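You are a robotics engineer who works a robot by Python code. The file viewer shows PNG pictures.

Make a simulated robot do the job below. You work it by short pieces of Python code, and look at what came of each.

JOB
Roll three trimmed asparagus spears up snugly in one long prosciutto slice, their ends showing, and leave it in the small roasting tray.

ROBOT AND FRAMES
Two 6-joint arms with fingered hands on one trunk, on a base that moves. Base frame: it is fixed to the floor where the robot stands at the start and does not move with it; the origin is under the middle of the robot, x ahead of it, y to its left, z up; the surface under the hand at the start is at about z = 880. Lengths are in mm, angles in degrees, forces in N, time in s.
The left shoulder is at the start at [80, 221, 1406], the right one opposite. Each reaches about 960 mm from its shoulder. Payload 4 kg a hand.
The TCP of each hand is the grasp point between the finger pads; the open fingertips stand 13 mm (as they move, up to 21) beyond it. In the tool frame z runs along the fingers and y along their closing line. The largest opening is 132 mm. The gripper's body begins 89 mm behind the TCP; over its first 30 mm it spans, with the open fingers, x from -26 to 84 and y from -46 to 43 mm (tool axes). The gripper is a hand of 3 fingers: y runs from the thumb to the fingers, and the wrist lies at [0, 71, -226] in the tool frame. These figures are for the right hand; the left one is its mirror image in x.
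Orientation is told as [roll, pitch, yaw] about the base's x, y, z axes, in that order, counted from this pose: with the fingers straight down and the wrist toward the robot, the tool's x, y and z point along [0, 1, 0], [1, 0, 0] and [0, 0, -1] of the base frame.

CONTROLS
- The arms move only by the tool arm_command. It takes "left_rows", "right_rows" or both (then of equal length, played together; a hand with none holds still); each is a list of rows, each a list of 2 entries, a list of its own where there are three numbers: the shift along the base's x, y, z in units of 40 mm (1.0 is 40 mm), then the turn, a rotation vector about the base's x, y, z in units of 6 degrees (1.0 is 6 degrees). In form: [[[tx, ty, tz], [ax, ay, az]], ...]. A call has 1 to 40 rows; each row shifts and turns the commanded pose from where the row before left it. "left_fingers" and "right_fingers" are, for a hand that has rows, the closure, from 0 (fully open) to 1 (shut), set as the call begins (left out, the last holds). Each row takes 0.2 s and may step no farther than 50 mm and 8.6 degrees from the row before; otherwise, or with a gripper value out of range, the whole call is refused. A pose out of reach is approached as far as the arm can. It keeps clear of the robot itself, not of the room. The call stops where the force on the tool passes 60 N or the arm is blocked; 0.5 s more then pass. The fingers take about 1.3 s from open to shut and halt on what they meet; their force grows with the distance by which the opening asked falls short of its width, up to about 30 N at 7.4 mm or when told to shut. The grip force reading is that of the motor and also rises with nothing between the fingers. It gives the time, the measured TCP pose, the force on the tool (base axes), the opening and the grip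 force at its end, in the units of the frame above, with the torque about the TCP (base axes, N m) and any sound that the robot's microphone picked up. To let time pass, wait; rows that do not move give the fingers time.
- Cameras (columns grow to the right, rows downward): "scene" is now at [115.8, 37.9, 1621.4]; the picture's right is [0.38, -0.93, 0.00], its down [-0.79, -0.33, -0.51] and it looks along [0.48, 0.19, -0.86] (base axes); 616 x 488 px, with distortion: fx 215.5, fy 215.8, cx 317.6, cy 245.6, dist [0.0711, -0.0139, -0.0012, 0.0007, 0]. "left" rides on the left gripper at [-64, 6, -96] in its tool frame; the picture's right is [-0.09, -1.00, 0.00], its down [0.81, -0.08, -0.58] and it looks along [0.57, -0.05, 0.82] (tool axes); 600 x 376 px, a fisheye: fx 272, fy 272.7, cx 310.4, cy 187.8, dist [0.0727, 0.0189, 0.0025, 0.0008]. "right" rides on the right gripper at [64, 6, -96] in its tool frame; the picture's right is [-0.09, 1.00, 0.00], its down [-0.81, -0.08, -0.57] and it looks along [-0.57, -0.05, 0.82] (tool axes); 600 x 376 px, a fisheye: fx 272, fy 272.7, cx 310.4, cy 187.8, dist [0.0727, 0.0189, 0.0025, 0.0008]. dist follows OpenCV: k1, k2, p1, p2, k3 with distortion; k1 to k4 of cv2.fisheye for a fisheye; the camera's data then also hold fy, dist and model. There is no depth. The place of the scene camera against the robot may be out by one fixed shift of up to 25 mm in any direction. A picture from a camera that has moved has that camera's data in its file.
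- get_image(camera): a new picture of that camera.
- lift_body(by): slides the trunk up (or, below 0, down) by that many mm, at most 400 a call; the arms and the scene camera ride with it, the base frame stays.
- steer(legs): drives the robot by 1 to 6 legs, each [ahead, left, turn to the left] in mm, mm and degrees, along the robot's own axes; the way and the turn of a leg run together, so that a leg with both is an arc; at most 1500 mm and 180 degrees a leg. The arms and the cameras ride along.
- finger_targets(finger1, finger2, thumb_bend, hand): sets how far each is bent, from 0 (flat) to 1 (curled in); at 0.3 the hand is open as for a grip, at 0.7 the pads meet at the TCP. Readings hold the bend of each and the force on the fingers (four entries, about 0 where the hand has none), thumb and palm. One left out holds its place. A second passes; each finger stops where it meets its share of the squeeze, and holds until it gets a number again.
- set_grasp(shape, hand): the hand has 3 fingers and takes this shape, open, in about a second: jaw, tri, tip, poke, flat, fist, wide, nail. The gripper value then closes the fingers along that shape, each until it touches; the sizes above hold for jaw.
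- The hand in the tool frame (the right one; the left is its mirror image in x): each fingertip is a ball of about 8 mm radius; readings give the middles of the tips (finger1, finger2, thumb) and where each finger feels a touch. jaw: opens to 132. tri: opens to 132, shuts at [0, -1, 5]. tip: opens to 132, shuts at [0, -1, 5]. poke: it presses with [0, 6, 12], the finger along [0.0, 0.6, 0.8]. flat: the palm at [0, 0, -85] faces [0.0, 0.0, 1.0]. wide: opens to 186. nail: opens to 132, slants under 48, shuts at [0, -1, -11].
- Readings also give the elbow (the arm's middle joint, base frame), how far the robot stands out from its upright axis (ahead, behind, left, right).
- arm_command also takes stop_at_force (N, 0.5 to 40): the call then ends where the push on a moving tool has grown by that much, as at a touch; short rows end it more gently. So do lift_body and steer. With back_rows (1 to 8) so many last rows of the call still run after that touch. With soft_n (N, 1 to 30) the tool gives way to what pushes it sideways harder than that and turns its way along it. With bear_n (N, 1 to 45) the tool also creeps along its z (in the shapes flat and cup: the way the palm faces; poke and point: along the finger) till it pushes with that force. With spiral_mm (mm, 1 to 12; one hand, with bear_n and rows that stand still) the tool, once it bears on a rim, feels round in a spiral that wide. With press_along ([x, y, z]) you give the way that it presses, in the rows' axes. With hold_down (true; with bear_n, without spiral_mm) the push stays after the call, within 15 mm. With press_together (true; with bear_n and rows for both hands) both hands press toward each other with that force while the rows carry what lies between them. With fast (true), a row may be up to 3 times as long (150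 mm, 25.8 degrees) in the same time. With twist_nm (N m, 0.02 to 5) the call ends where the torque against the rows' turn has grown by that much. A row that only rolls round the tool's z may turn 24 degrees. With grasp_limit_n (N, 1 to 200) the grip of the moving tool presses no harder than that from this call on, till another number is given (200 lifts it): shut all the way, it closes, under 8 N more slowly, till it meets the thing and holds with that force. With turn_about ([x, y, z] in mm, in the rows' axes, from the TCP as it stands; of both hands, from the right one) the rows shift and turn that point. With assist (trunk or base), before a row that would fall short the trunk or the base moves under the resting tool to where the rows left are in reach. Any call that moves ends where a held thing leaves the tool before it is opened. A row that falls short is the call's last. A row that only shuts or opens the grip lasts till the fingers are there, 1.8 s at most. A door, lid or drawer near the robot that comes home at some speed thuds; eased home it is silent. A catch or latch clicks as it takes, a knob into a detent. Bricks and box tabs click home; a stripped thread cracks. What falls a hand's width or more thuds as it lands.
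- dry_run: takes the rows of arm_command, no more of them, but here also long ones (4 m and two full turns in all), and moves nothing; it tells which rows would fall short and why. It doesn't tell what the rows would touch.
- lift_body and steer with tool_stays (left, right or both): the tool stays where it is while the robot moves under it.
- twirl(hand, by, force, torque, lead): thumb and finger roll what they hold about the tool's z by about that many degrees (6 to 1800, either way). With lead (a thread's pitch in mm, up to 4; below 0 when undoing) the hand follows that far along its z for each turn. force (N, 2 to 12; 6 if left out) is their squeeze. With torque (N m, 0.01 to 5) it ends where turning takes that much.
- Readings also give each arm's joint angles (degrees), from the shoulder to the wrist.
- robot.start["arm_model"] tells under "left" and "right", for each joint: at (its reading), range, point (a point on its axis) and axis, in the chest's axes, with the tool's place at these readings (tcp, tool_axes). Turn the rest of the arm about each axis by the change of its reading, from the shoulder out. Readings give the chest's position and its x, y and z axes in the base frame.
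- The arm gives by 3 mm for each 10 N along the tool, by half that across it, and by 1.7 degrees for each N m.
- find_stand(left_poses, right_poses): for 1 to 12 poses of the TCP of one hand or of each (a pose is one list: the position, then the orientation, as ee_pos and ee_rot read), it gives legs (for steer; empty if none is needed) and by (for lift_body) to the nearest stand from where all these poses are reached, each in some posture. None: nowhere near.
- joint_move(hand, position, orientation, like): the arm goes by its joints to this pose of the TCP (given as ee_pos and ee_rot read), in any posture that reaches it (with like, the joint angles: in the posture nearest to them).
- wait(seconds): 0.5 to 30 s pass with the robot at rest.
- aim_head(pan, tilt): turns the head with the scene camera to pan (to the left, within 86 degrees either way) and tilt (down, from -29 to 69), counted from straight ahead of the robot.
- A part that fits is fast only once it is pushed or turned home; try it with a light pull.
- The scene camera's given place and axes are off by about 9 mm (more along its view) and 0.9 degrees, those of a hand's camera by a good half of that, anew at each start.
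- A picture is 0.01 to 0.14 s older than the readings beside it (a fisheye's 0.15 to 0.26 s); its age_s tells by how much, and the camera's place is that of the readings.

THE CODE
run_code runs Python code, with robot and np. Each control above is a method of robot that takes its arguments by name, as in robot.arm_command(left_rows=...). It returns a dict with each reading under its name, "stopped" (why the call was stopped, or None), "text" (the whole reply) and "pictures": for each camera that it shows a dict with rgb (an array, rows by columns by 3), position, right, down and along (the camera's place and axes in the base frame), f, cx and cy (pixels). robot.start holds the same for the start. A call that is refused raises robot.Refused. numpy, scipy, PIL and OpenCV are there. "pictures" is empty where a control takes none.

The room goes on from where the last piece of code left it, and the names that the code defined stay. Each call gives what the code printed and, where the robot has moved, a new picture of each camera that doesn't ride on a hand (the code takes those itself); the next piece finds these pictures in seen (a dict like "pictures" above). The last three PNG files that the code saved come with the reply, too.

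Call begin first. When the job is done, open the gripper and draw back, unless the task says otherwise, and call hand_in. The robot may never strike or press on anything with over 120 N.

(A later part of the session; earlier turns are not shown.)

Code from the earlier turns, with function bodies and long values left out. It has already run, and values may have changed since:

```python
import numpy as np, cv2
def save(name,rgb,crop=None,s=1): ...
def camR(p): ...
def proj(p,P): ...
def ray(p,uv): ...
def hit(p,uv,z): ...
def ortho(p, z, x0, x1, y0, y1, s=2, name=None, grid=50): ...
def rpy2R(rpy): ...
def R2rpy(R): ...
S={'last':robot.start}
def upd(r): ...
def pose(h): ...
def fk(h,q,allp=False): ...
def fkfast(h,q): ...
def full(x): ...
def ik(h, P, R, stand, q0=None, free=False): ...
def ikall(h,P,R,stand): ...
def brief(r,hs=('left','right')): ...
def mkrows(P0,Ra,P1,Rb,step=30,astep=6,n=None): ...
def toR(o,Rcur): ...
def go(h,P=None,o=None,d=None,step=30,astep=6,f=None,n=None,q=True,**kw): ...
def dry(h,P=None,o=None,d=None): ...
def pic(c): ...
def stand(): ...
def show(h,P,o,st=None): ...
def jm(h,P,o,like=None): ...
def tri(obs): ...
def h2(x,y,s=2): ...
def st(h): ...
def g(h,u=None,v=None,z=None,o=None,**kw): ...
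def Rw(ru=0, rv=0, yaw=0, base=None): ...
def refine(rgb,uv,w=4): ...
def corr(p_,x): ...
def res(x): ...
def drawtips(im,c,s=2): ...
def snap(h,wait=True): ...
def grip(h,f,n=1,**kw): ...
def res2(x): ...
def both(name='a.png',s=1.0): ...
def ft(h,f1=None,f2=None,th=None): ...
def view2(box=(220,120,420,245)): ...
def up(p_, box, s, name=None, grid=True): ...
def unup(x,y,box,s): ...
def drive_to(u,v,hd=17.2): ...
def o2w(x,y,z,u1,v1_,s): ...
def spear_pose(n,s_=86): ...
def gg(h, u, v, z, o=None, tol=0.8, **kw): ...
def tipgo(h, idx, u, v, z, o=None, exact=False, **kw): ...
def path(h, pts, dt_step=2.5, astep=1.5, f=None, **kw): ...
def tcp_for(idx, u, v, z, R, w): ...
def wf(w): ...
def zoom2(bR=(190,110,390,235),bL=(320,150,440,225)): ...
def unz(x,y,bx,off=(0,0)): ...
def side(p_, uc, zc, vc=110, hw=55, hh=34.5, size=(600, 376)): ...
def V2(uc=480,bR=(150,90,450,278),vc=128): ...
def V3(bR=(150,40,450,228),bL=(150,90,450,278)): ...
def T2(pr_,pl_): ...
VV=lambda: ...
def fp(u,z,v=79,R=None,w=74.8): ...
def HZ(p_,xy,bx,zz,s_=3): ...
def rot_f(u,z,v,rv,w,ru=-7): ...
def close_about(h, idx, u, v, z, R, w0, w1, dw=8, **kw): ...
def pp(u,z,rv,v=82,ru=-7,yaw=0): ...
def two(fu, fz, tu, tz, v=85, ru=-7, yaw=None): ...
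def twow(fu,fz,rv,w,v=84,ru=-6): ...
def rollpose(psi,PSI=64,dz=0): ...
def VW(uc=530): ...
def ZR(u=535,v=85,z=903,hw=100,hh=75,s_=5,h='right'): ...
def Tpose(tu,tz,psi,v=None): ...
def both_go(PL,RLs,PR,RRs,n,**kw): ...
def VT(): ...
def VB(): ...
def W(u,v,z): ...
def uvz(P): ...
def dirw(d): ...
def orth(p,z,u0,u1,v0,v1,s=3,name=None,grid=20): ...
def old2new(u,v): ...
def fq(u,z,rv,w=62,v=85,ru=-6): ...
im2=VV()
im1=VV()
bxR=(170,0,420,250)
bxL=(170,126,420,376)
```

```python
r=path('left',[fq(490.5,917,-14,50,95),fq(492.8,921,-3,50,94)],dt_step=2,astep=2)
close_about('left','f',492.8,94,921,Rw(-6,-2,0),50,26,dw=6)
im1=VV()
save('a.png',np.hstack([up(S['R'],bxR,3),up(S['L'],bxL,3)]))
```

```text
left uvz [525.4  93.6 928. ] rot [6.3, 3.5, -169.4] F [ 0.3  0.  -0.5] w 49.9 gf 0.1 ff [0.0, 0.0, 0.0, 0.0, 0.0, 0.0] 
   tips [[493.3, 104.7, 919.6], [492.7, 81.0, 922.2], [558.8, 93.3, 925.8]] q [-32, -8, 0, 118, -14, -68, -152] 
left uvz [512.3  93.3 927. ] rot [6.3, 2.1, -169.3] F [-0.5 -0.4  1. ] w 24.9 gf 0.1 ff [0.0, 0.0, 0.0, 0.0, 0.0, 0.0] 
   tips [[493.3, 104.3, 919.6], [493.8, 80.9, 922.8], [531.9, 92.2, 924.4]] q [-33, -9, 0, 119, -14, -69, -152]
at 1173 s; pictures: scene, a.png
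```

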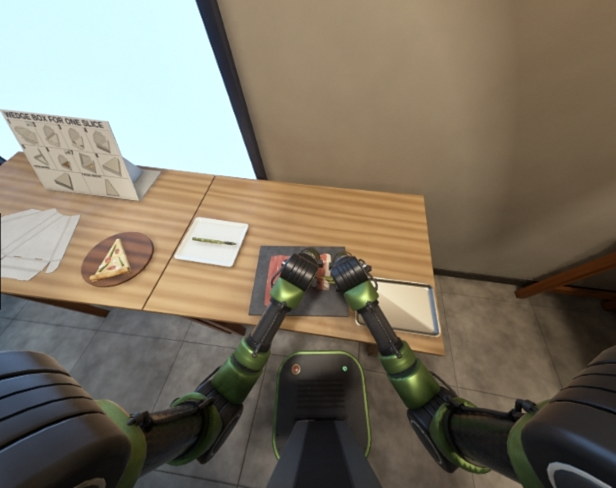

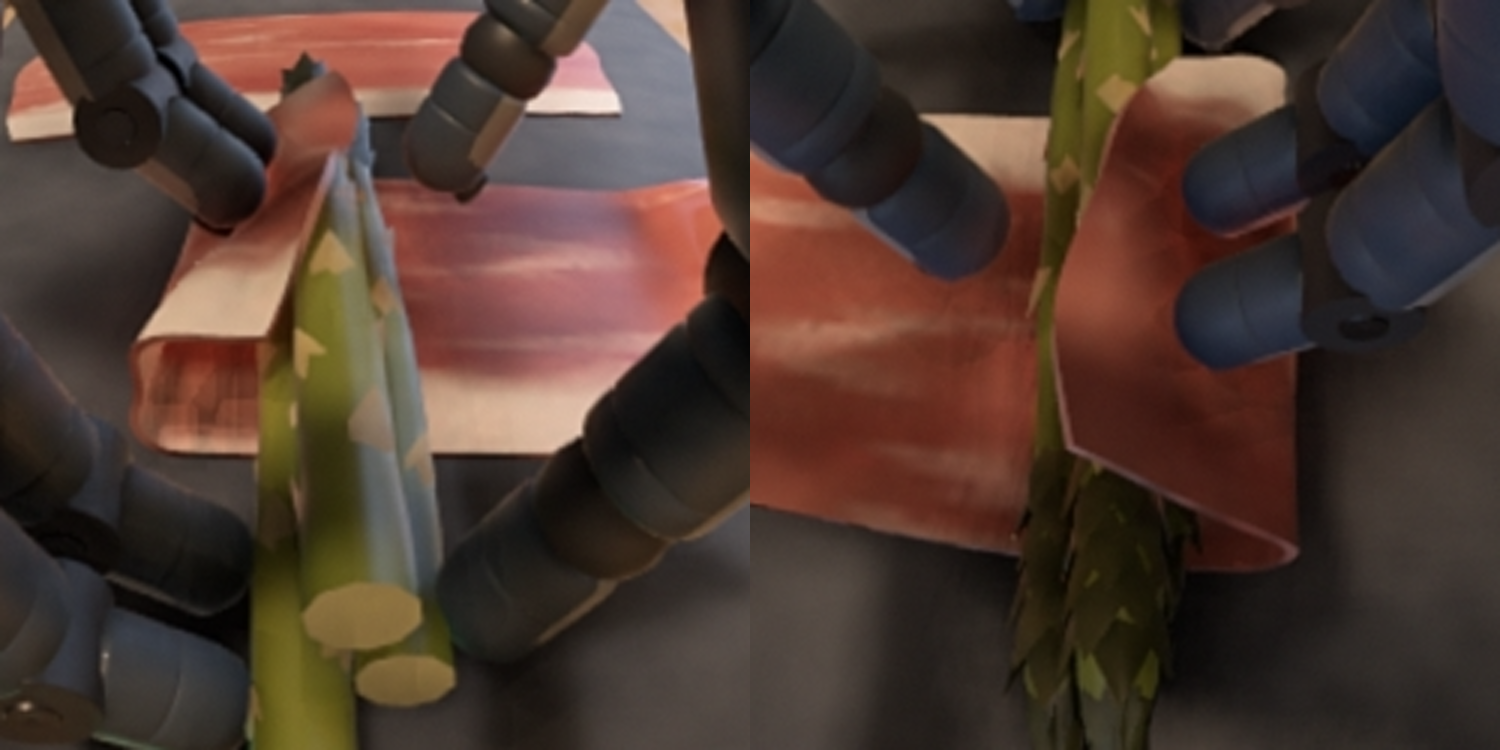

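```python
def tw(fu,fz,tu,tz,v=93,ru=-6):
    q_,w_,rv_=two(fu,fz,tu,tz,v=v,ru=ru,yaw=0); return q_,w_
def step2(fu,fz,tu,tz,v=93,ru=-6,n=None,**kw):
    # arm first, then the opening
    q_,w_=tw(fu,fz,tu,tz,v,ru)
    r=gg('left',*q_,step=1.5,astep=2)
    if abs(w_-S['last']['left_width'])>1.2: r=grip('left',wf(w_),n=3,**kw)
    st('left'); return r
step2(495,923,532,921.5)
step2(496,923.5,527,920.5)
im1=VV()
save('a.png',np.hstack([up(S['R'],bxR,3),up(S['L'],bxL,3)]))
```

```text
left uvz [512.2  93.5 925.3] rot [6.1, -3.6, -169.5] F [-0.4  1.4  1.2] w 21.3 gf 0.1 ff [0.0, 0.0, 0.1, 0.0, 0.0, 0.1] 
   tips [[492.8, 105.1, 919.4], [494.6, 80.5, 922.9], [532.2, 93.3, 921.1]] q [-31, -5, 0, 116, -10, -76, -154] 
left uvz [510.7  95.8 927.3] rot [6.3, -7.3, -169.5] F [-0.2 -0.2  1.7] w 9.5 gf 0.6 ff [0.0, 0.0, 0.0, 0.1, 0.1, 0.1] 
   tips [[498.9, 107.5, 922.3], [500.3, 83.8, 924.4], [522.6, 95.4, 923.2]] q [-30, -4, 0, 115, -8, -79, -155]
at 1185 s; pictures: scene, a.png
```

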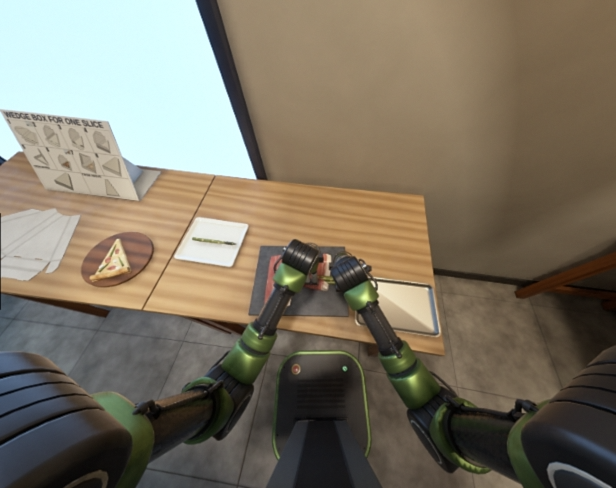

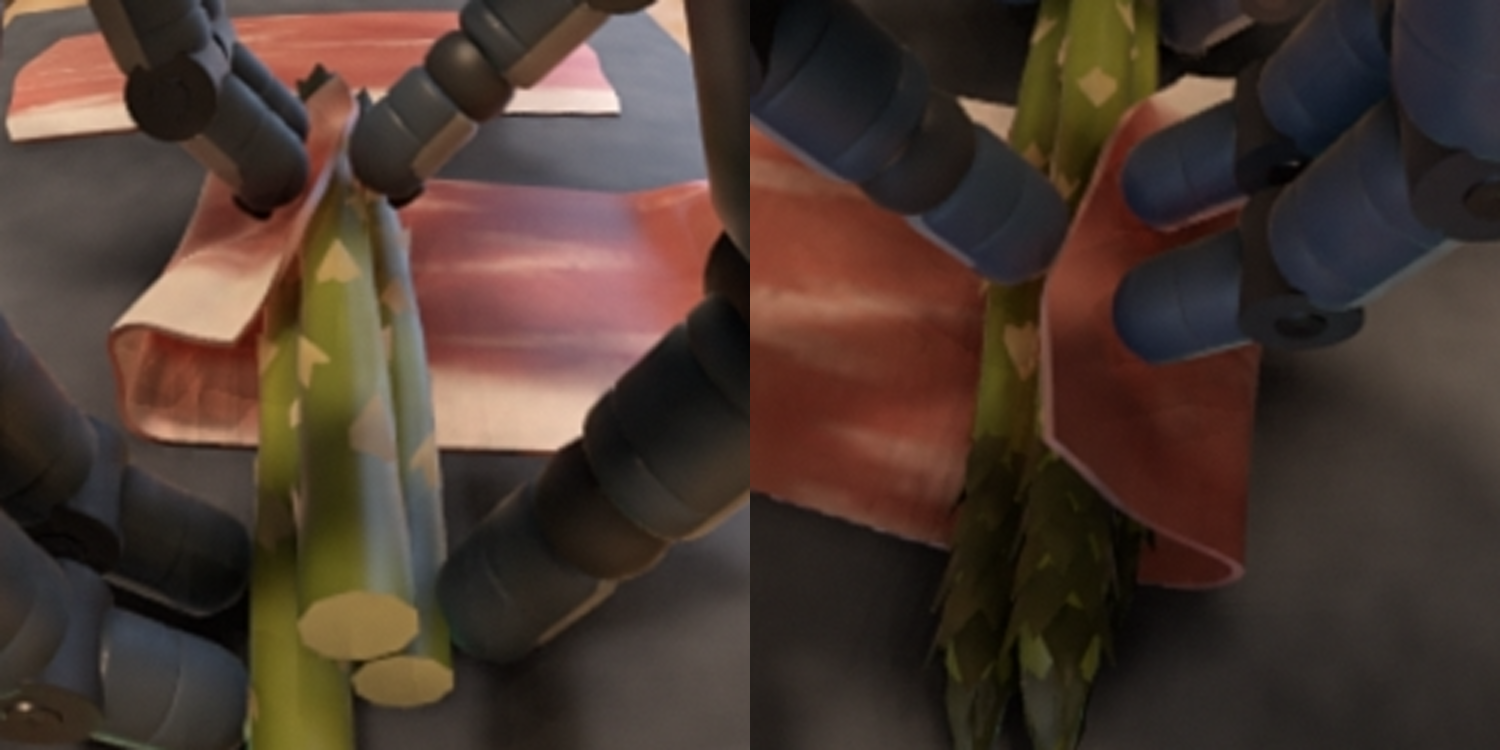

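```python
def fw(u,z,rv,w,v=95.5,ru=-6):
    R=Rw(ru,rv,0); return (*tcp_for('f',u,v,z,R,w),R)
r=path('left',[fw(495.3,923.3,3,9.5),fw(494,924.5,-6,9.5),fw(491,925.5,-15,9.5)],dt_step=1.2,astep=1.8)
im1=VV()
save('a.png',np.hstack([up(S['R'],bxR,3),up(S['L'],bxL,3)]))
```

```text
left uvz [502.5  92.4 934. ] rot [5.5, 14.0, -169.7] F [ 0.5  0.2 -0.4] w 13.8 gf 0.1 ff [0.1, 0.0, 0.0, 0.0, 0.0, 0.1] 
   tips [[489.0, 103.8, 925.0], [488.7, 79.9, 927.2], [518.5, 92.5, 932.9]] q [-38, -16, 0, 123, -25, -58, -143] STOP stopped in row 14 (left hand): the held thing left the tool; the commanded pose is now the measured one
at 1191 s; pictures: scene, a.png
```

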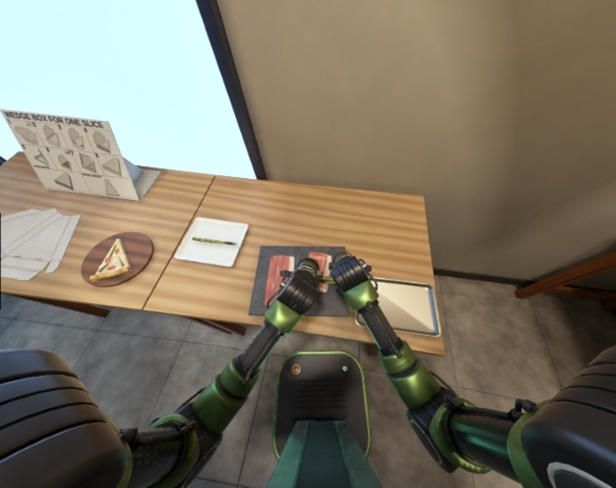

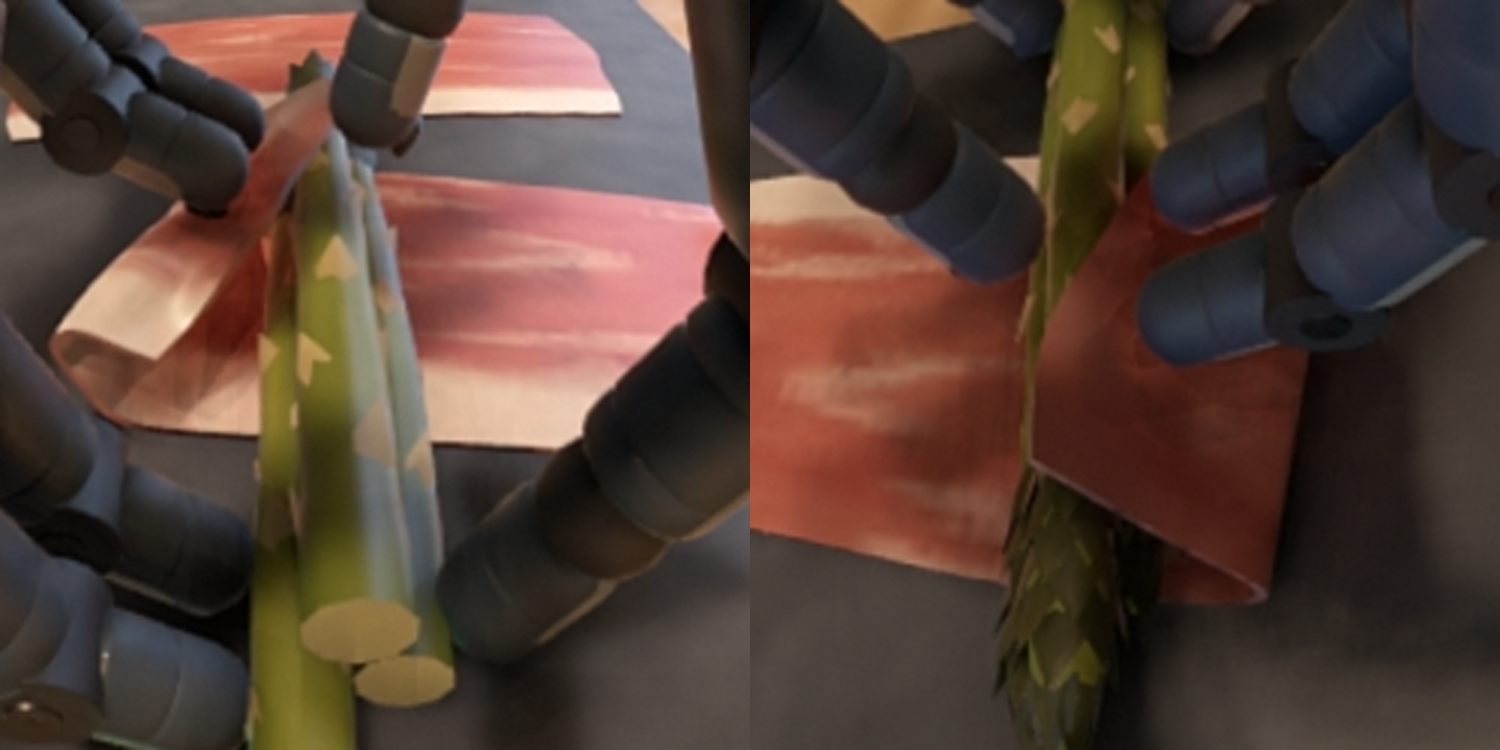

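```python
r=g('left',*fw(490,930,-15,40,101),n=4,f=wf(40),quiet=True)
r=path('left',[fw(494,924,-16,40,103),fw(491,915.5,-22,40,103)],dt_step=1.5,astep=1.5)
r=path('left',[fw(478,911,-27,40,102),fw(465,908,-29,40,100),fw(455,906.5,-29,40,98)],dt_step=2,astep=1.5)
im1=VV()
save('a.png',np.hstack([S['R']['rgb'][::-1,::-1],S['L']['rgb'][::-1,::-1][:,::-1]]))
```

```text
left uvz [516.3 103.9 931.9] rot [6.1, 21.9, -169.6] F [-0.5 -0.1  0.3] w 39.3 gf 0.1 ff [0.1, 0.0, 0.0, 0.0, 0.1, 0.0] 
   tips [[492.7, 114.6, 915.7], [491.4, 90.6, 917.6], [545.1, 103.5, 939.6]] q [-38, -20, 0, 122, -32, -47, -138] 
left uvz [474.1  98.9 925.4] rot [6.1, 28.9, -169.5] F [0.1 0.6 0.5] w 39.3 gf 0.0 ff [0.0, 0.0, 0.0, 0.1, 0.0, 0.0] 
   tips [[452.7, 109.6, 906.4], [451.1, 85.5, 908.2], [501.7, 98.5, 936.6]] q [-48, -28, 0, 122, -53, -44, -116]
at 1203 s; pictures: scene, a.png
```

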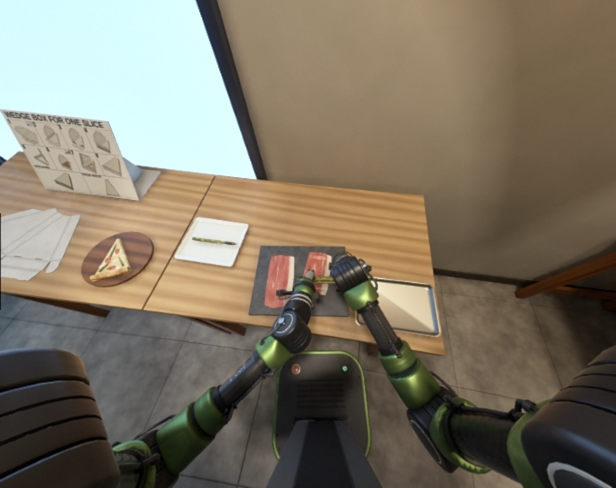

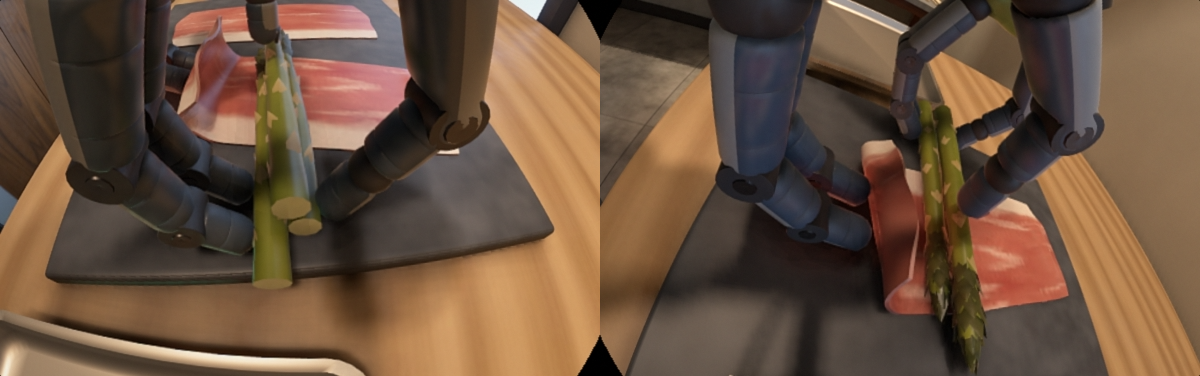

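```python
save('b.png',np.hstack([orth(S['L'],892.7,420,660,-30,200,3),orth(S['R'],892.7,420,660,-30,200,3)]))
bxR=(120,0,370,250); bxL=(170,126,420,376)
save('a.png',np.hstack([up(S['R'],bxR,3),up(S['L'],bxL,3)]))
```

```text
at 1203 s; pictures: b.png, a.png
```

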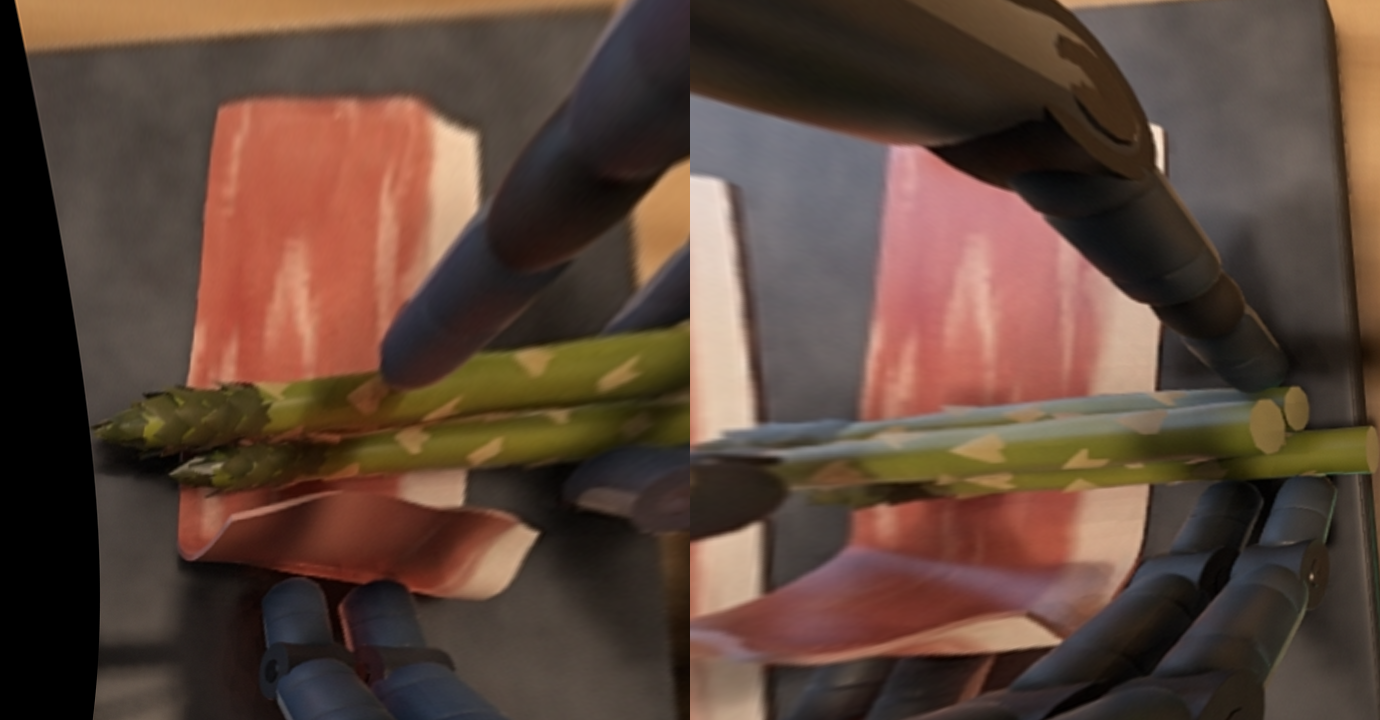

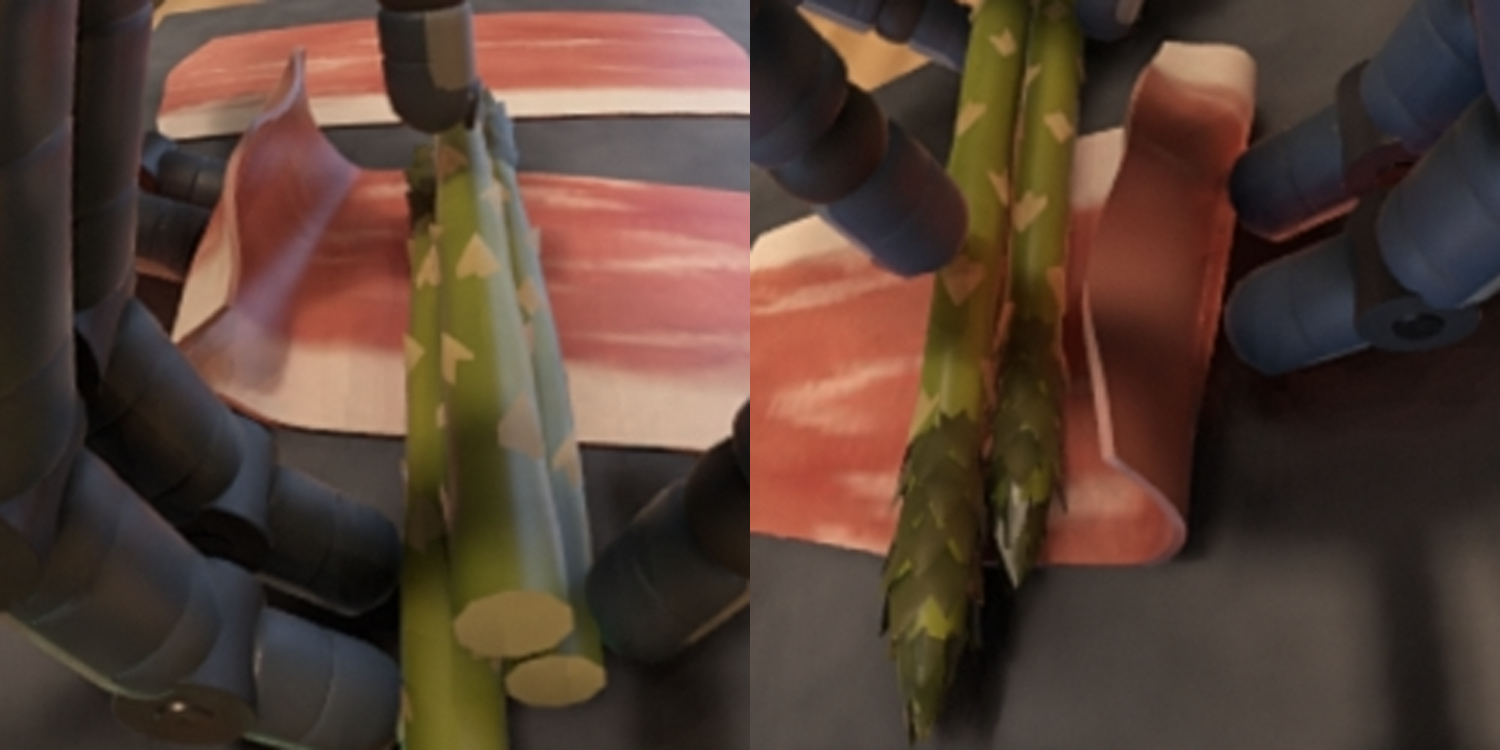

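```python
print('left corner',T2((297,50),(360,460)))
print('right corner',T2((228,305),(415,42)))
for a_ in ((270,110),(240,150),(232,185),(235,250)):
    c_=[T2(a_,b_) for b_ in ((347,380),(337,290),(350,220),(375,150),(385,90))]; c_.sort(key=lambda t_:t_[1][0]); print(a_,c_[0])
```

```text
left corner (array([466.9, 140.3, 928.8]), [1.3, 2.8])
right corner (array([469.3,  55.2, 917. ]), [0.4, 0.4])
(270, 110) (array([469.5, 106.1, 929.5]), [1.4, 2.2])
(240, 150) (array([467. ,  84.2, 931. ]), [1.7, 2.1])
(232, 185) (array([467.7,  78.8, 927.2]), [1.4, 1.7])
(235, 250) (array([470.6,  68.9, 919.9]), [4.4, 4.6])
at 1203 s; pictures: none, as the robot has not moved
```

```python
RP2=Rw(-5,-23,-3)
r=g('left',*tcp_for('f',452,96,911,RP2,39.3),RP2,step=2,astep=2,quiet=True)
close_about('left','f',452,96,911,RP2,39.3,15,dw=8)
im1=VV()
RP2=Rw(-5,-18,-3)
r=g('left',*tcp_for('f',452.5,96,912.5,RP2,15),RP2,n=3,quiet=True)
close_about('left','f',453,96,913,RP2,15,6,dw=5)
r=g('left',*tcp_for('f',453.5,96,913,RP2,1),RP2,n=2,quiet=True)
r=grip('left',1.0,n=5,grasp_limit_n=3)
im2=VV(); st('left')
save('a.png',np.vstack([im1,im2]))
```

```text
left uvz [463.3  94.5 922.1] rot [5.1, 23.1, -172.3] F [-0.1  0.1 -0.5] w 15.0 gf 0.0 ff [0.0, 0.0, 0.0, 0.0, 0.0, 0.0] 
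   tips [[452.5, 106.7, 910.1], [449.8, 83.3, 912.4], [480.2, 93.4, 924.7]] q [-47, -27, 0, 125, -42, -47, -128] 
left uvz [461.2  95.4 921.4] rot [5.4, 18.0, -172.8] F [-0.2 -0.5  0.8] w 3.3 gf 0.7 ff [0.0, 0.1, 0.1, 0.0, 0.0, 0.1] 
   tips [[455.5, 107.3, 913.3], [452.2, 83.8, 914.8], [472.0, 94.3, 921.5]] q [-44, -25, 0, 125, -32, -51, -136] 
left uvz [461.3  95.7 921.3] rot [4.9, 18.0, -172.3] F [-0.2  0.   0.9] w 2.4 gf 3.0 ff [0.0, 0.1, 0.0, 0.0, 0.0, 0.0] 
   tips [[456.3, 107.7, 914.8], [454.1, 83.4, 915.5], [469.5, 95.0, 920.9]] q [-44, -25, 0, 125, -33, -51, -135]
at 1221 s; pictures: scene, a.png
```

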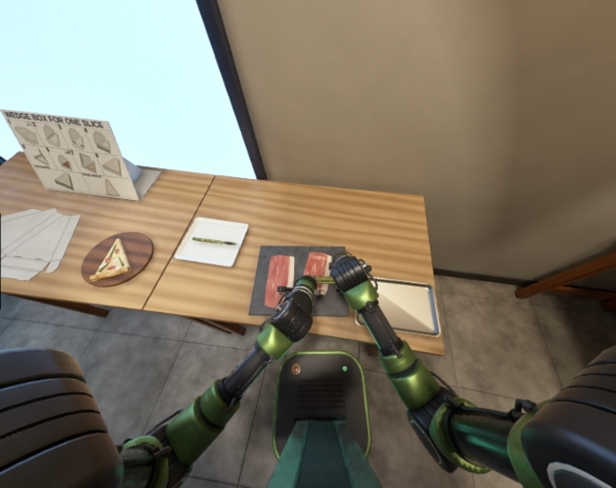

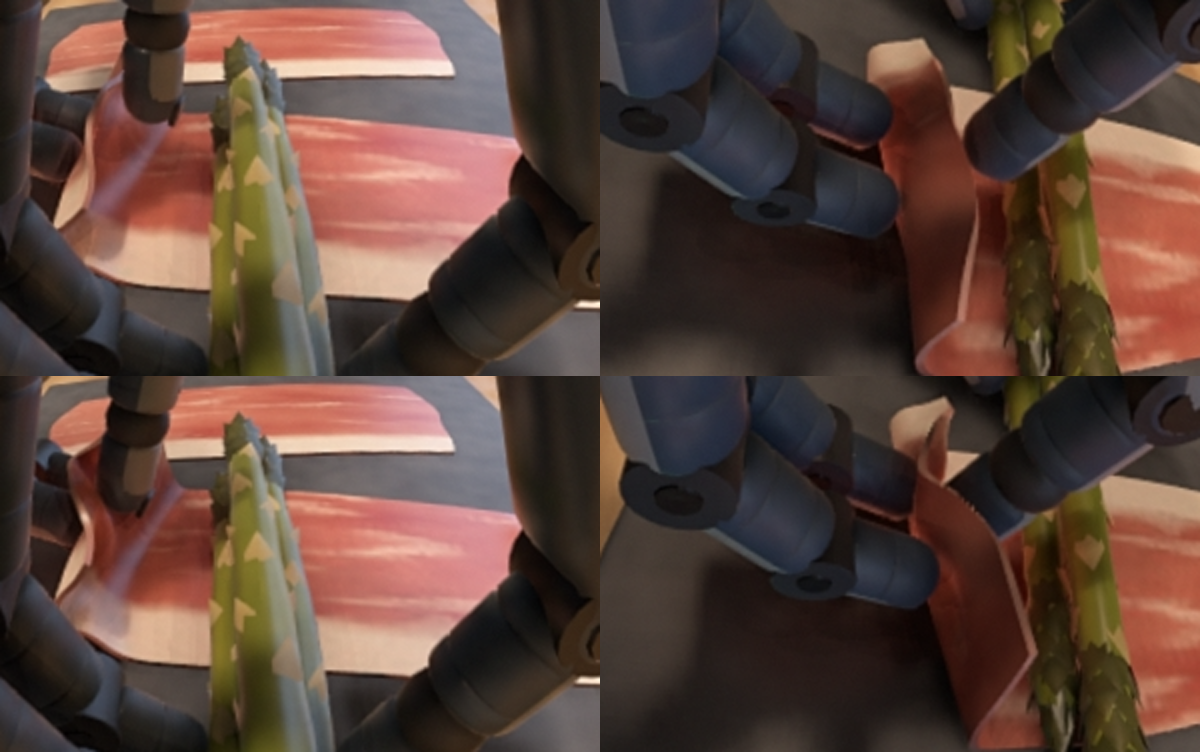

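```python
r=path('left',[pp(456,912,-22,95,-4,-3),pp(453,911,-22,88,-3,-0.5),pp(452,911,-22,80,-3,2)],dt_step=1.5,astep=1)
im1=VV()
save('b.png',np.hstack([orth(S['L'],892.7,420,660,-30,200,3),orth(S['R'],892.7,420,660,-30,200,3)]))
```

```text
left uvz [450.5  79.1 915.2] rot [3.1, 22.0, -167.5] F [ 0.2 -0.9 -0.2] w 2.2 gf 3.0 ff [0.0, 0.0, 0.0, 0.0, 0.1, 0.0] 
   tips [[444.8, 90.8, 908.7], [444.9, 66.3, 908.6], [458.8, 79.2, 915.4]] q [-55, -24, 0, 122, -50, -59, -117]
at 1228 s; pictures: scene, b.png
```

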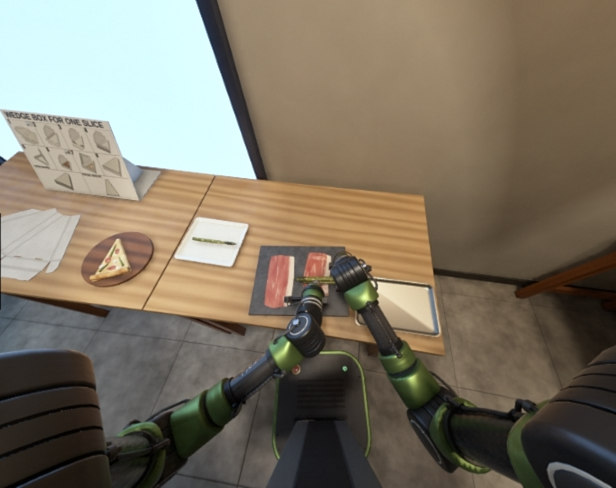

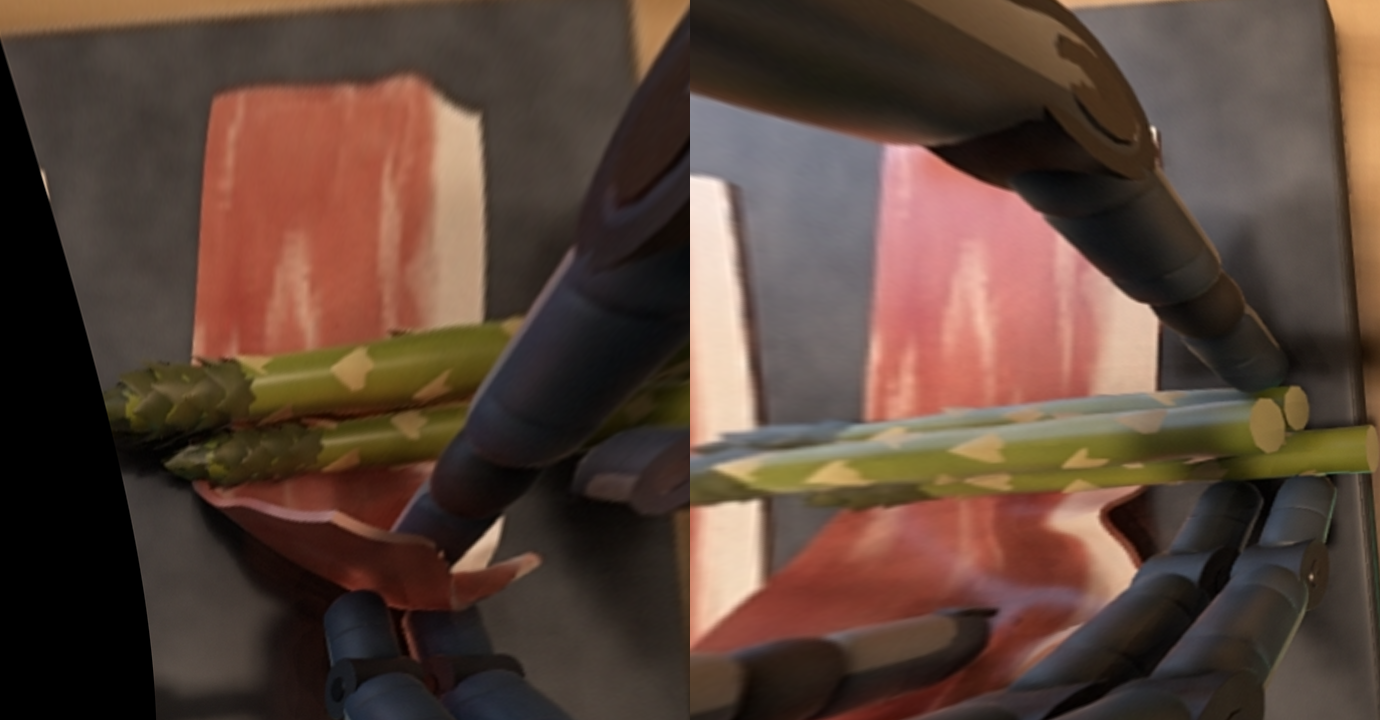

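```python
r=path('left',[pp(455,912,-22,86,-3,0),pp(457,914,-20,92,-3,-1.5)],dt_step=2,astep=1)
r=grip('right',0.9,n=3,grasp_limit_n=5.5)
RR=Rw(0,0,-0.5)
r=g('right',507.5,11,909.2,RR,step=1.1,astep=0.5)
im1=VV()
save('b.png',np.hstack([orth(S['L'],892.7,420,660,-30,200,3),orth(S['R'],892.7,420,660,-30,200,3)]))
save('a.png',orth(S['R'],899.5,470,550,-30,200,4))
```

```text
left uvz [456.3  93.5 918.5] rot [3.1, 20.4, -171.0] F [0.4 0.4 0. ] w 2.2 gf 3.3 ff [0.0, 0.0, 0.0, 0.1, 0.0, 0.0] 
   tips [[451.1, 105.5, 912.1], [449.7, 81.1, 912.1], [464.5, 93.1, 918.5]] q [-49, -25, 0, 124, -42, -53, -127] 
right uvz [506.7  12.5 908.3] rot [0.2, -0.2, -169.8] F [ 0.9 -0.7  0.4] w 25.0 gf 5.4 ff [3.2, 2.2, 0.0, 0.0, 5.6, 0.1] 
   tips [[486.5, 0.6, 903.4], [485.5, 23.9, 903.8], [527.0, 12.4, 905.2]] q [-33, -11, 0, 118, -25, -76, -141]
at 1238 s; pictures: scene, b.png, a.png
```

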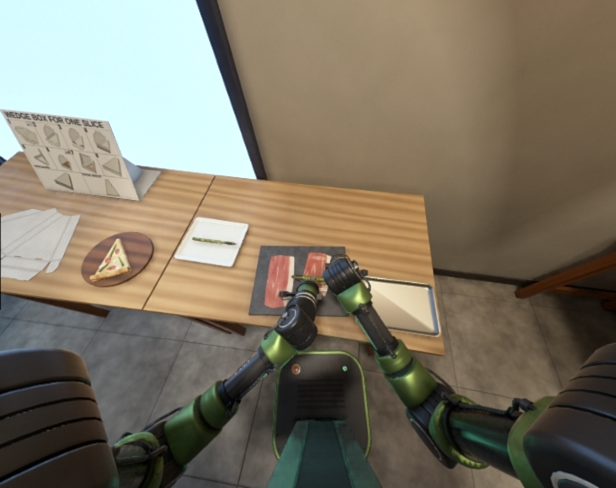

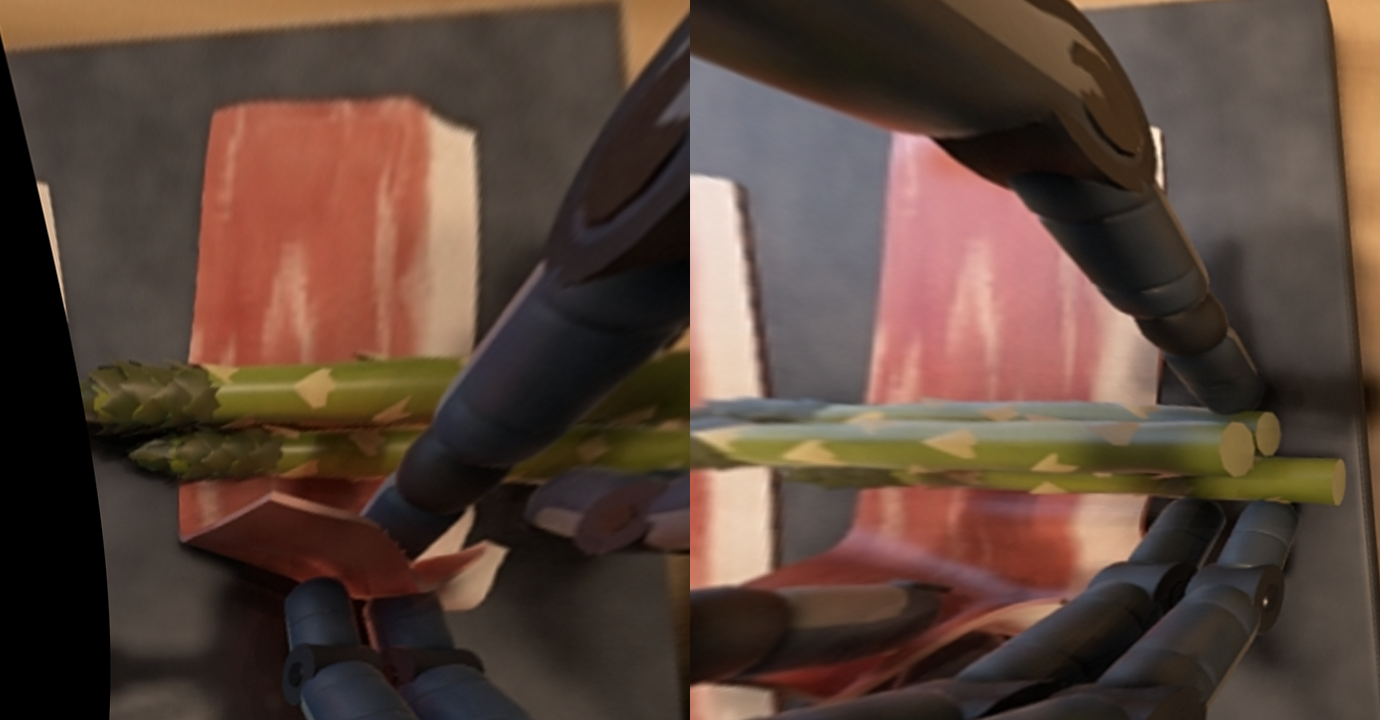

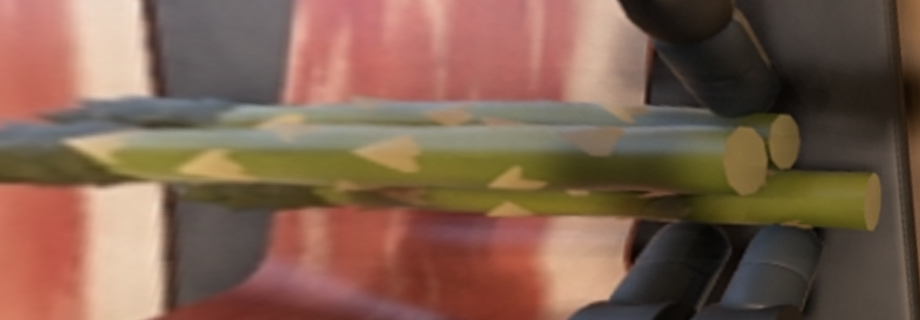

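```python
YW=-2
def pq(u,z,rv,v=92,ru=-3): return pp(u,z,rv,v-0.035*(u-510),ru,YW)
r=path('left',[pq(469,926,-17),pq(482,938,-8),pq(495,944,0)],dt_step=3,astep=2.2)
im1=VV()
bxR=(150,0,400,250); bxL=(170,126,420,376)
save('a.png',np.hstack([up(S['R'],bxR,3),up(S['L'],bxL,3)]))
```

```text
left uvz [493.8  93.6 946.7] rot [2.9, -0.2, -171.6] F [ 1.  -0.2 -1. ] w 2.2 gf 3.2 ff [0.1, 0.0, 0.0, 0.0, 0.0, 0.0] 
   tips [[486.8, 105.8, 942.7], [485.3, 81.4, 942.9], [501.5, 93.2, 943.8]] q [-36, -8, 0, 122, -15, -77, -154]
at 1245 s; pictures: scene, a.png
```

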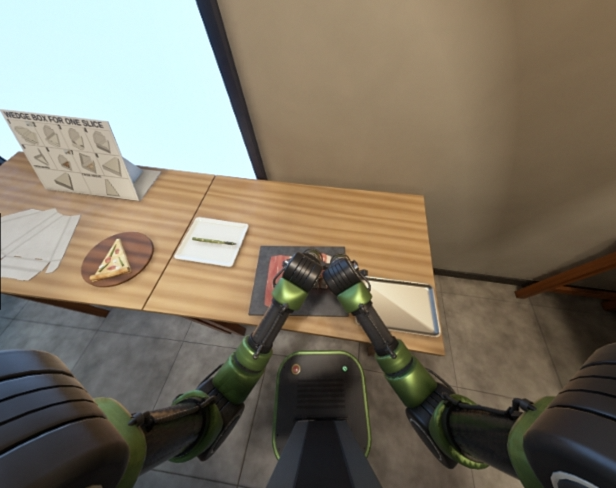

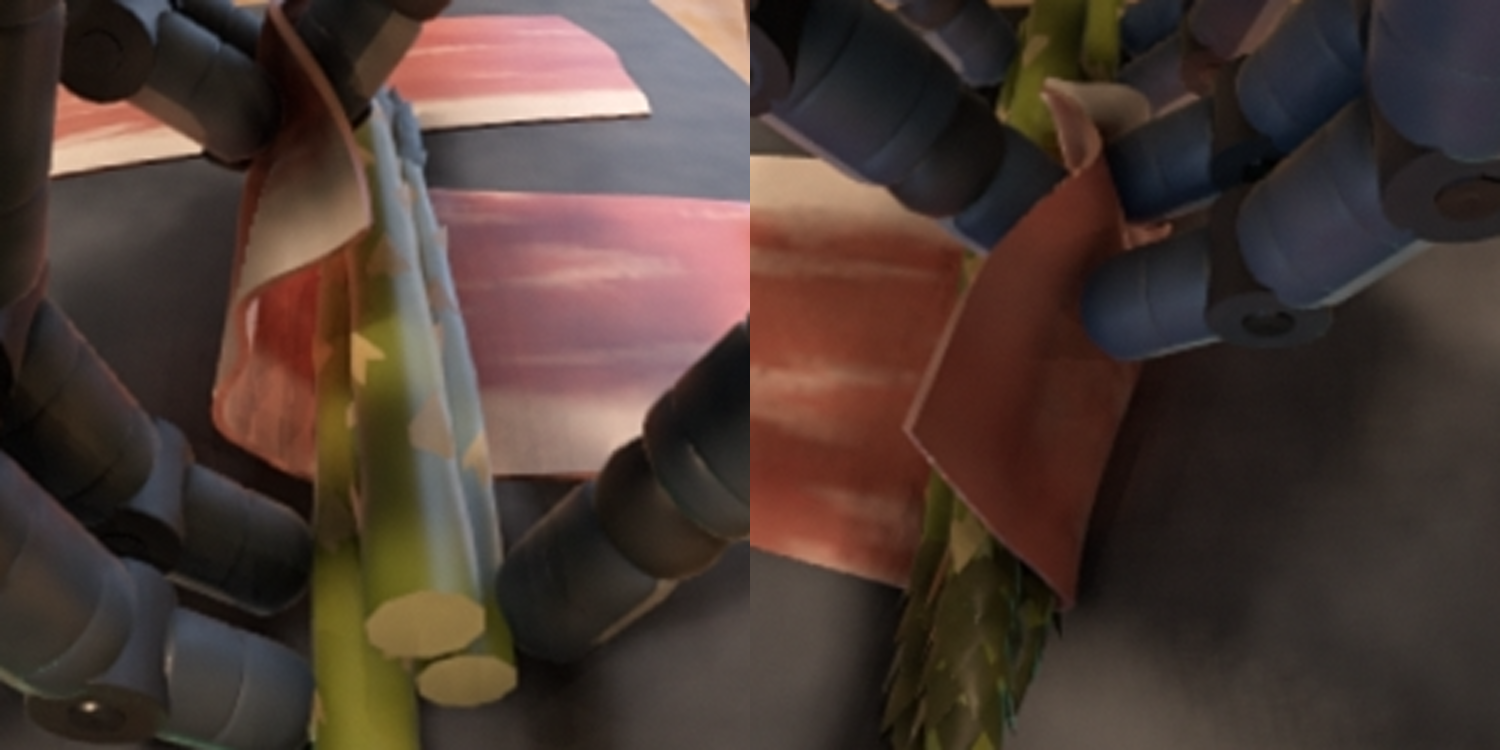

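```python
r=path('left',[pq(495,946.5,0,99,-9)],dt_step=1.5,astep=1.2)
im1=VV()
save('a.png',np.hstack([up(S['R'],bxR,3),up(S['L'],bxL,3)]))
```

```text
left uvz [495.   99.3 950.7] rot [8.9, 0.0, -171.6] F [ 0.1  0.2 -1.5] w 2.0 gf 2.9 ff [0.0, 0.1, 0.0, 0.1, 0.0, 0.1] 
   tips [[488.0, 111.0, 945.5], [486.4, 86.8, 948.2], [502.7, 98.6, 947.8]] q [-30, -10, 0, 124, -8, -74, -156]
at 1250 s; pictures: scene, a.png
```

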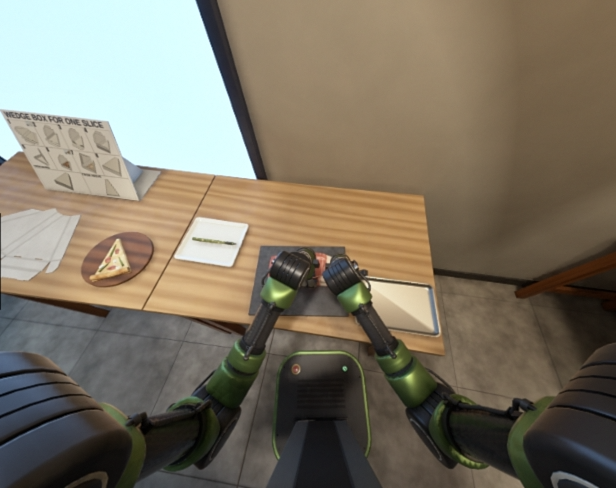

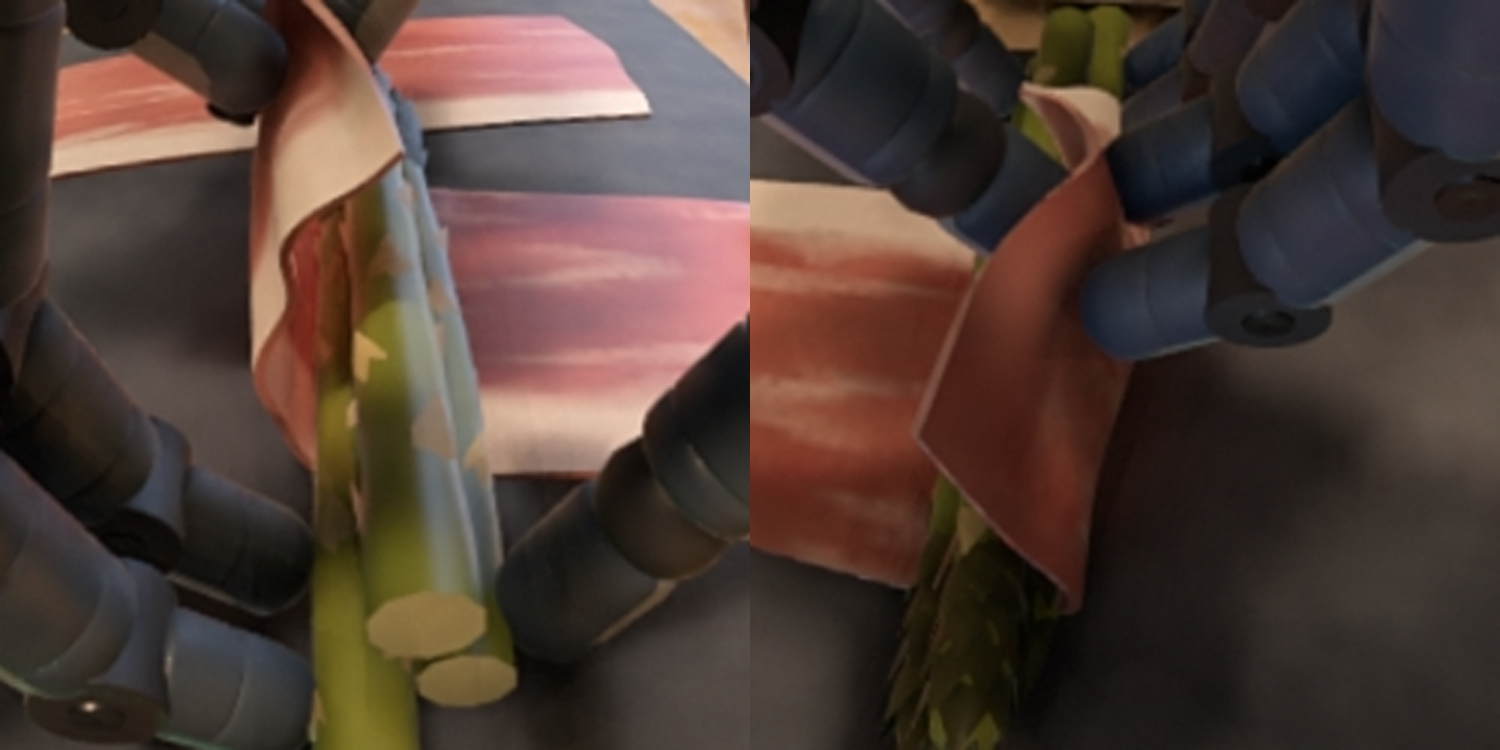

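```python
r=path('left',[pq(495.5,948,0,99,-9)],dt_step=1.5,astep=1.2)
RR2=Rw(6,0,0.5)
dry('right',W(506,35.5,909.5),RR2)
r=grip('right',wf(31),n=2,grasp_limit_n=200); r=grip('right',wf(52),n=2)
im1=VV()
r=path('right',[(506,22,911,Rw(3,0,0)),(506,35.5,910,RR2)],dt_step=3,astep=1.5)
im2=VV()
save('a.png',np.vstack([im1,im2]))
```

```text
left uvz [495.7  99.4 952.2] rot [8.9, 0.0, -171.6] F [ 0.4 -0.4 -0.2] w 2.0 gf 2.9 ff [0.1, 0.0, 0.0, 0.0, 0.1, 0.1] 
   tips [[488.7, 111.1, 947.0], [487.1, 86.8, 949.7], [503.4, 98.7, 949.3]] q [-30, -10, 0, 124, -7, -74, -156] 
every row is in reach
right fingertips at the last pose, as now bent (base frame): [[447.0, 177.0, 903.0], [443.0, 200.0, 906.0], [485.0, 196.0, 905.0]]
right uvz [507.7  35.3 910.4] rot [-6.2, -0.1, -169.4] F [ 1.  -0.4 -0.1] w 51.7 gf 0.1 ff [0.0, 0.1, 0.0, 0.1, 0.0, 0.1] 
   tips [[473.2, 23.9, 903.1], [473.7, 46.9, 907.1], [542.9, 35.6, 906.3]] q [-33, -11, 0, 119, -21, -73, -138]
at 1259 s; pictures: scene, a.png
```

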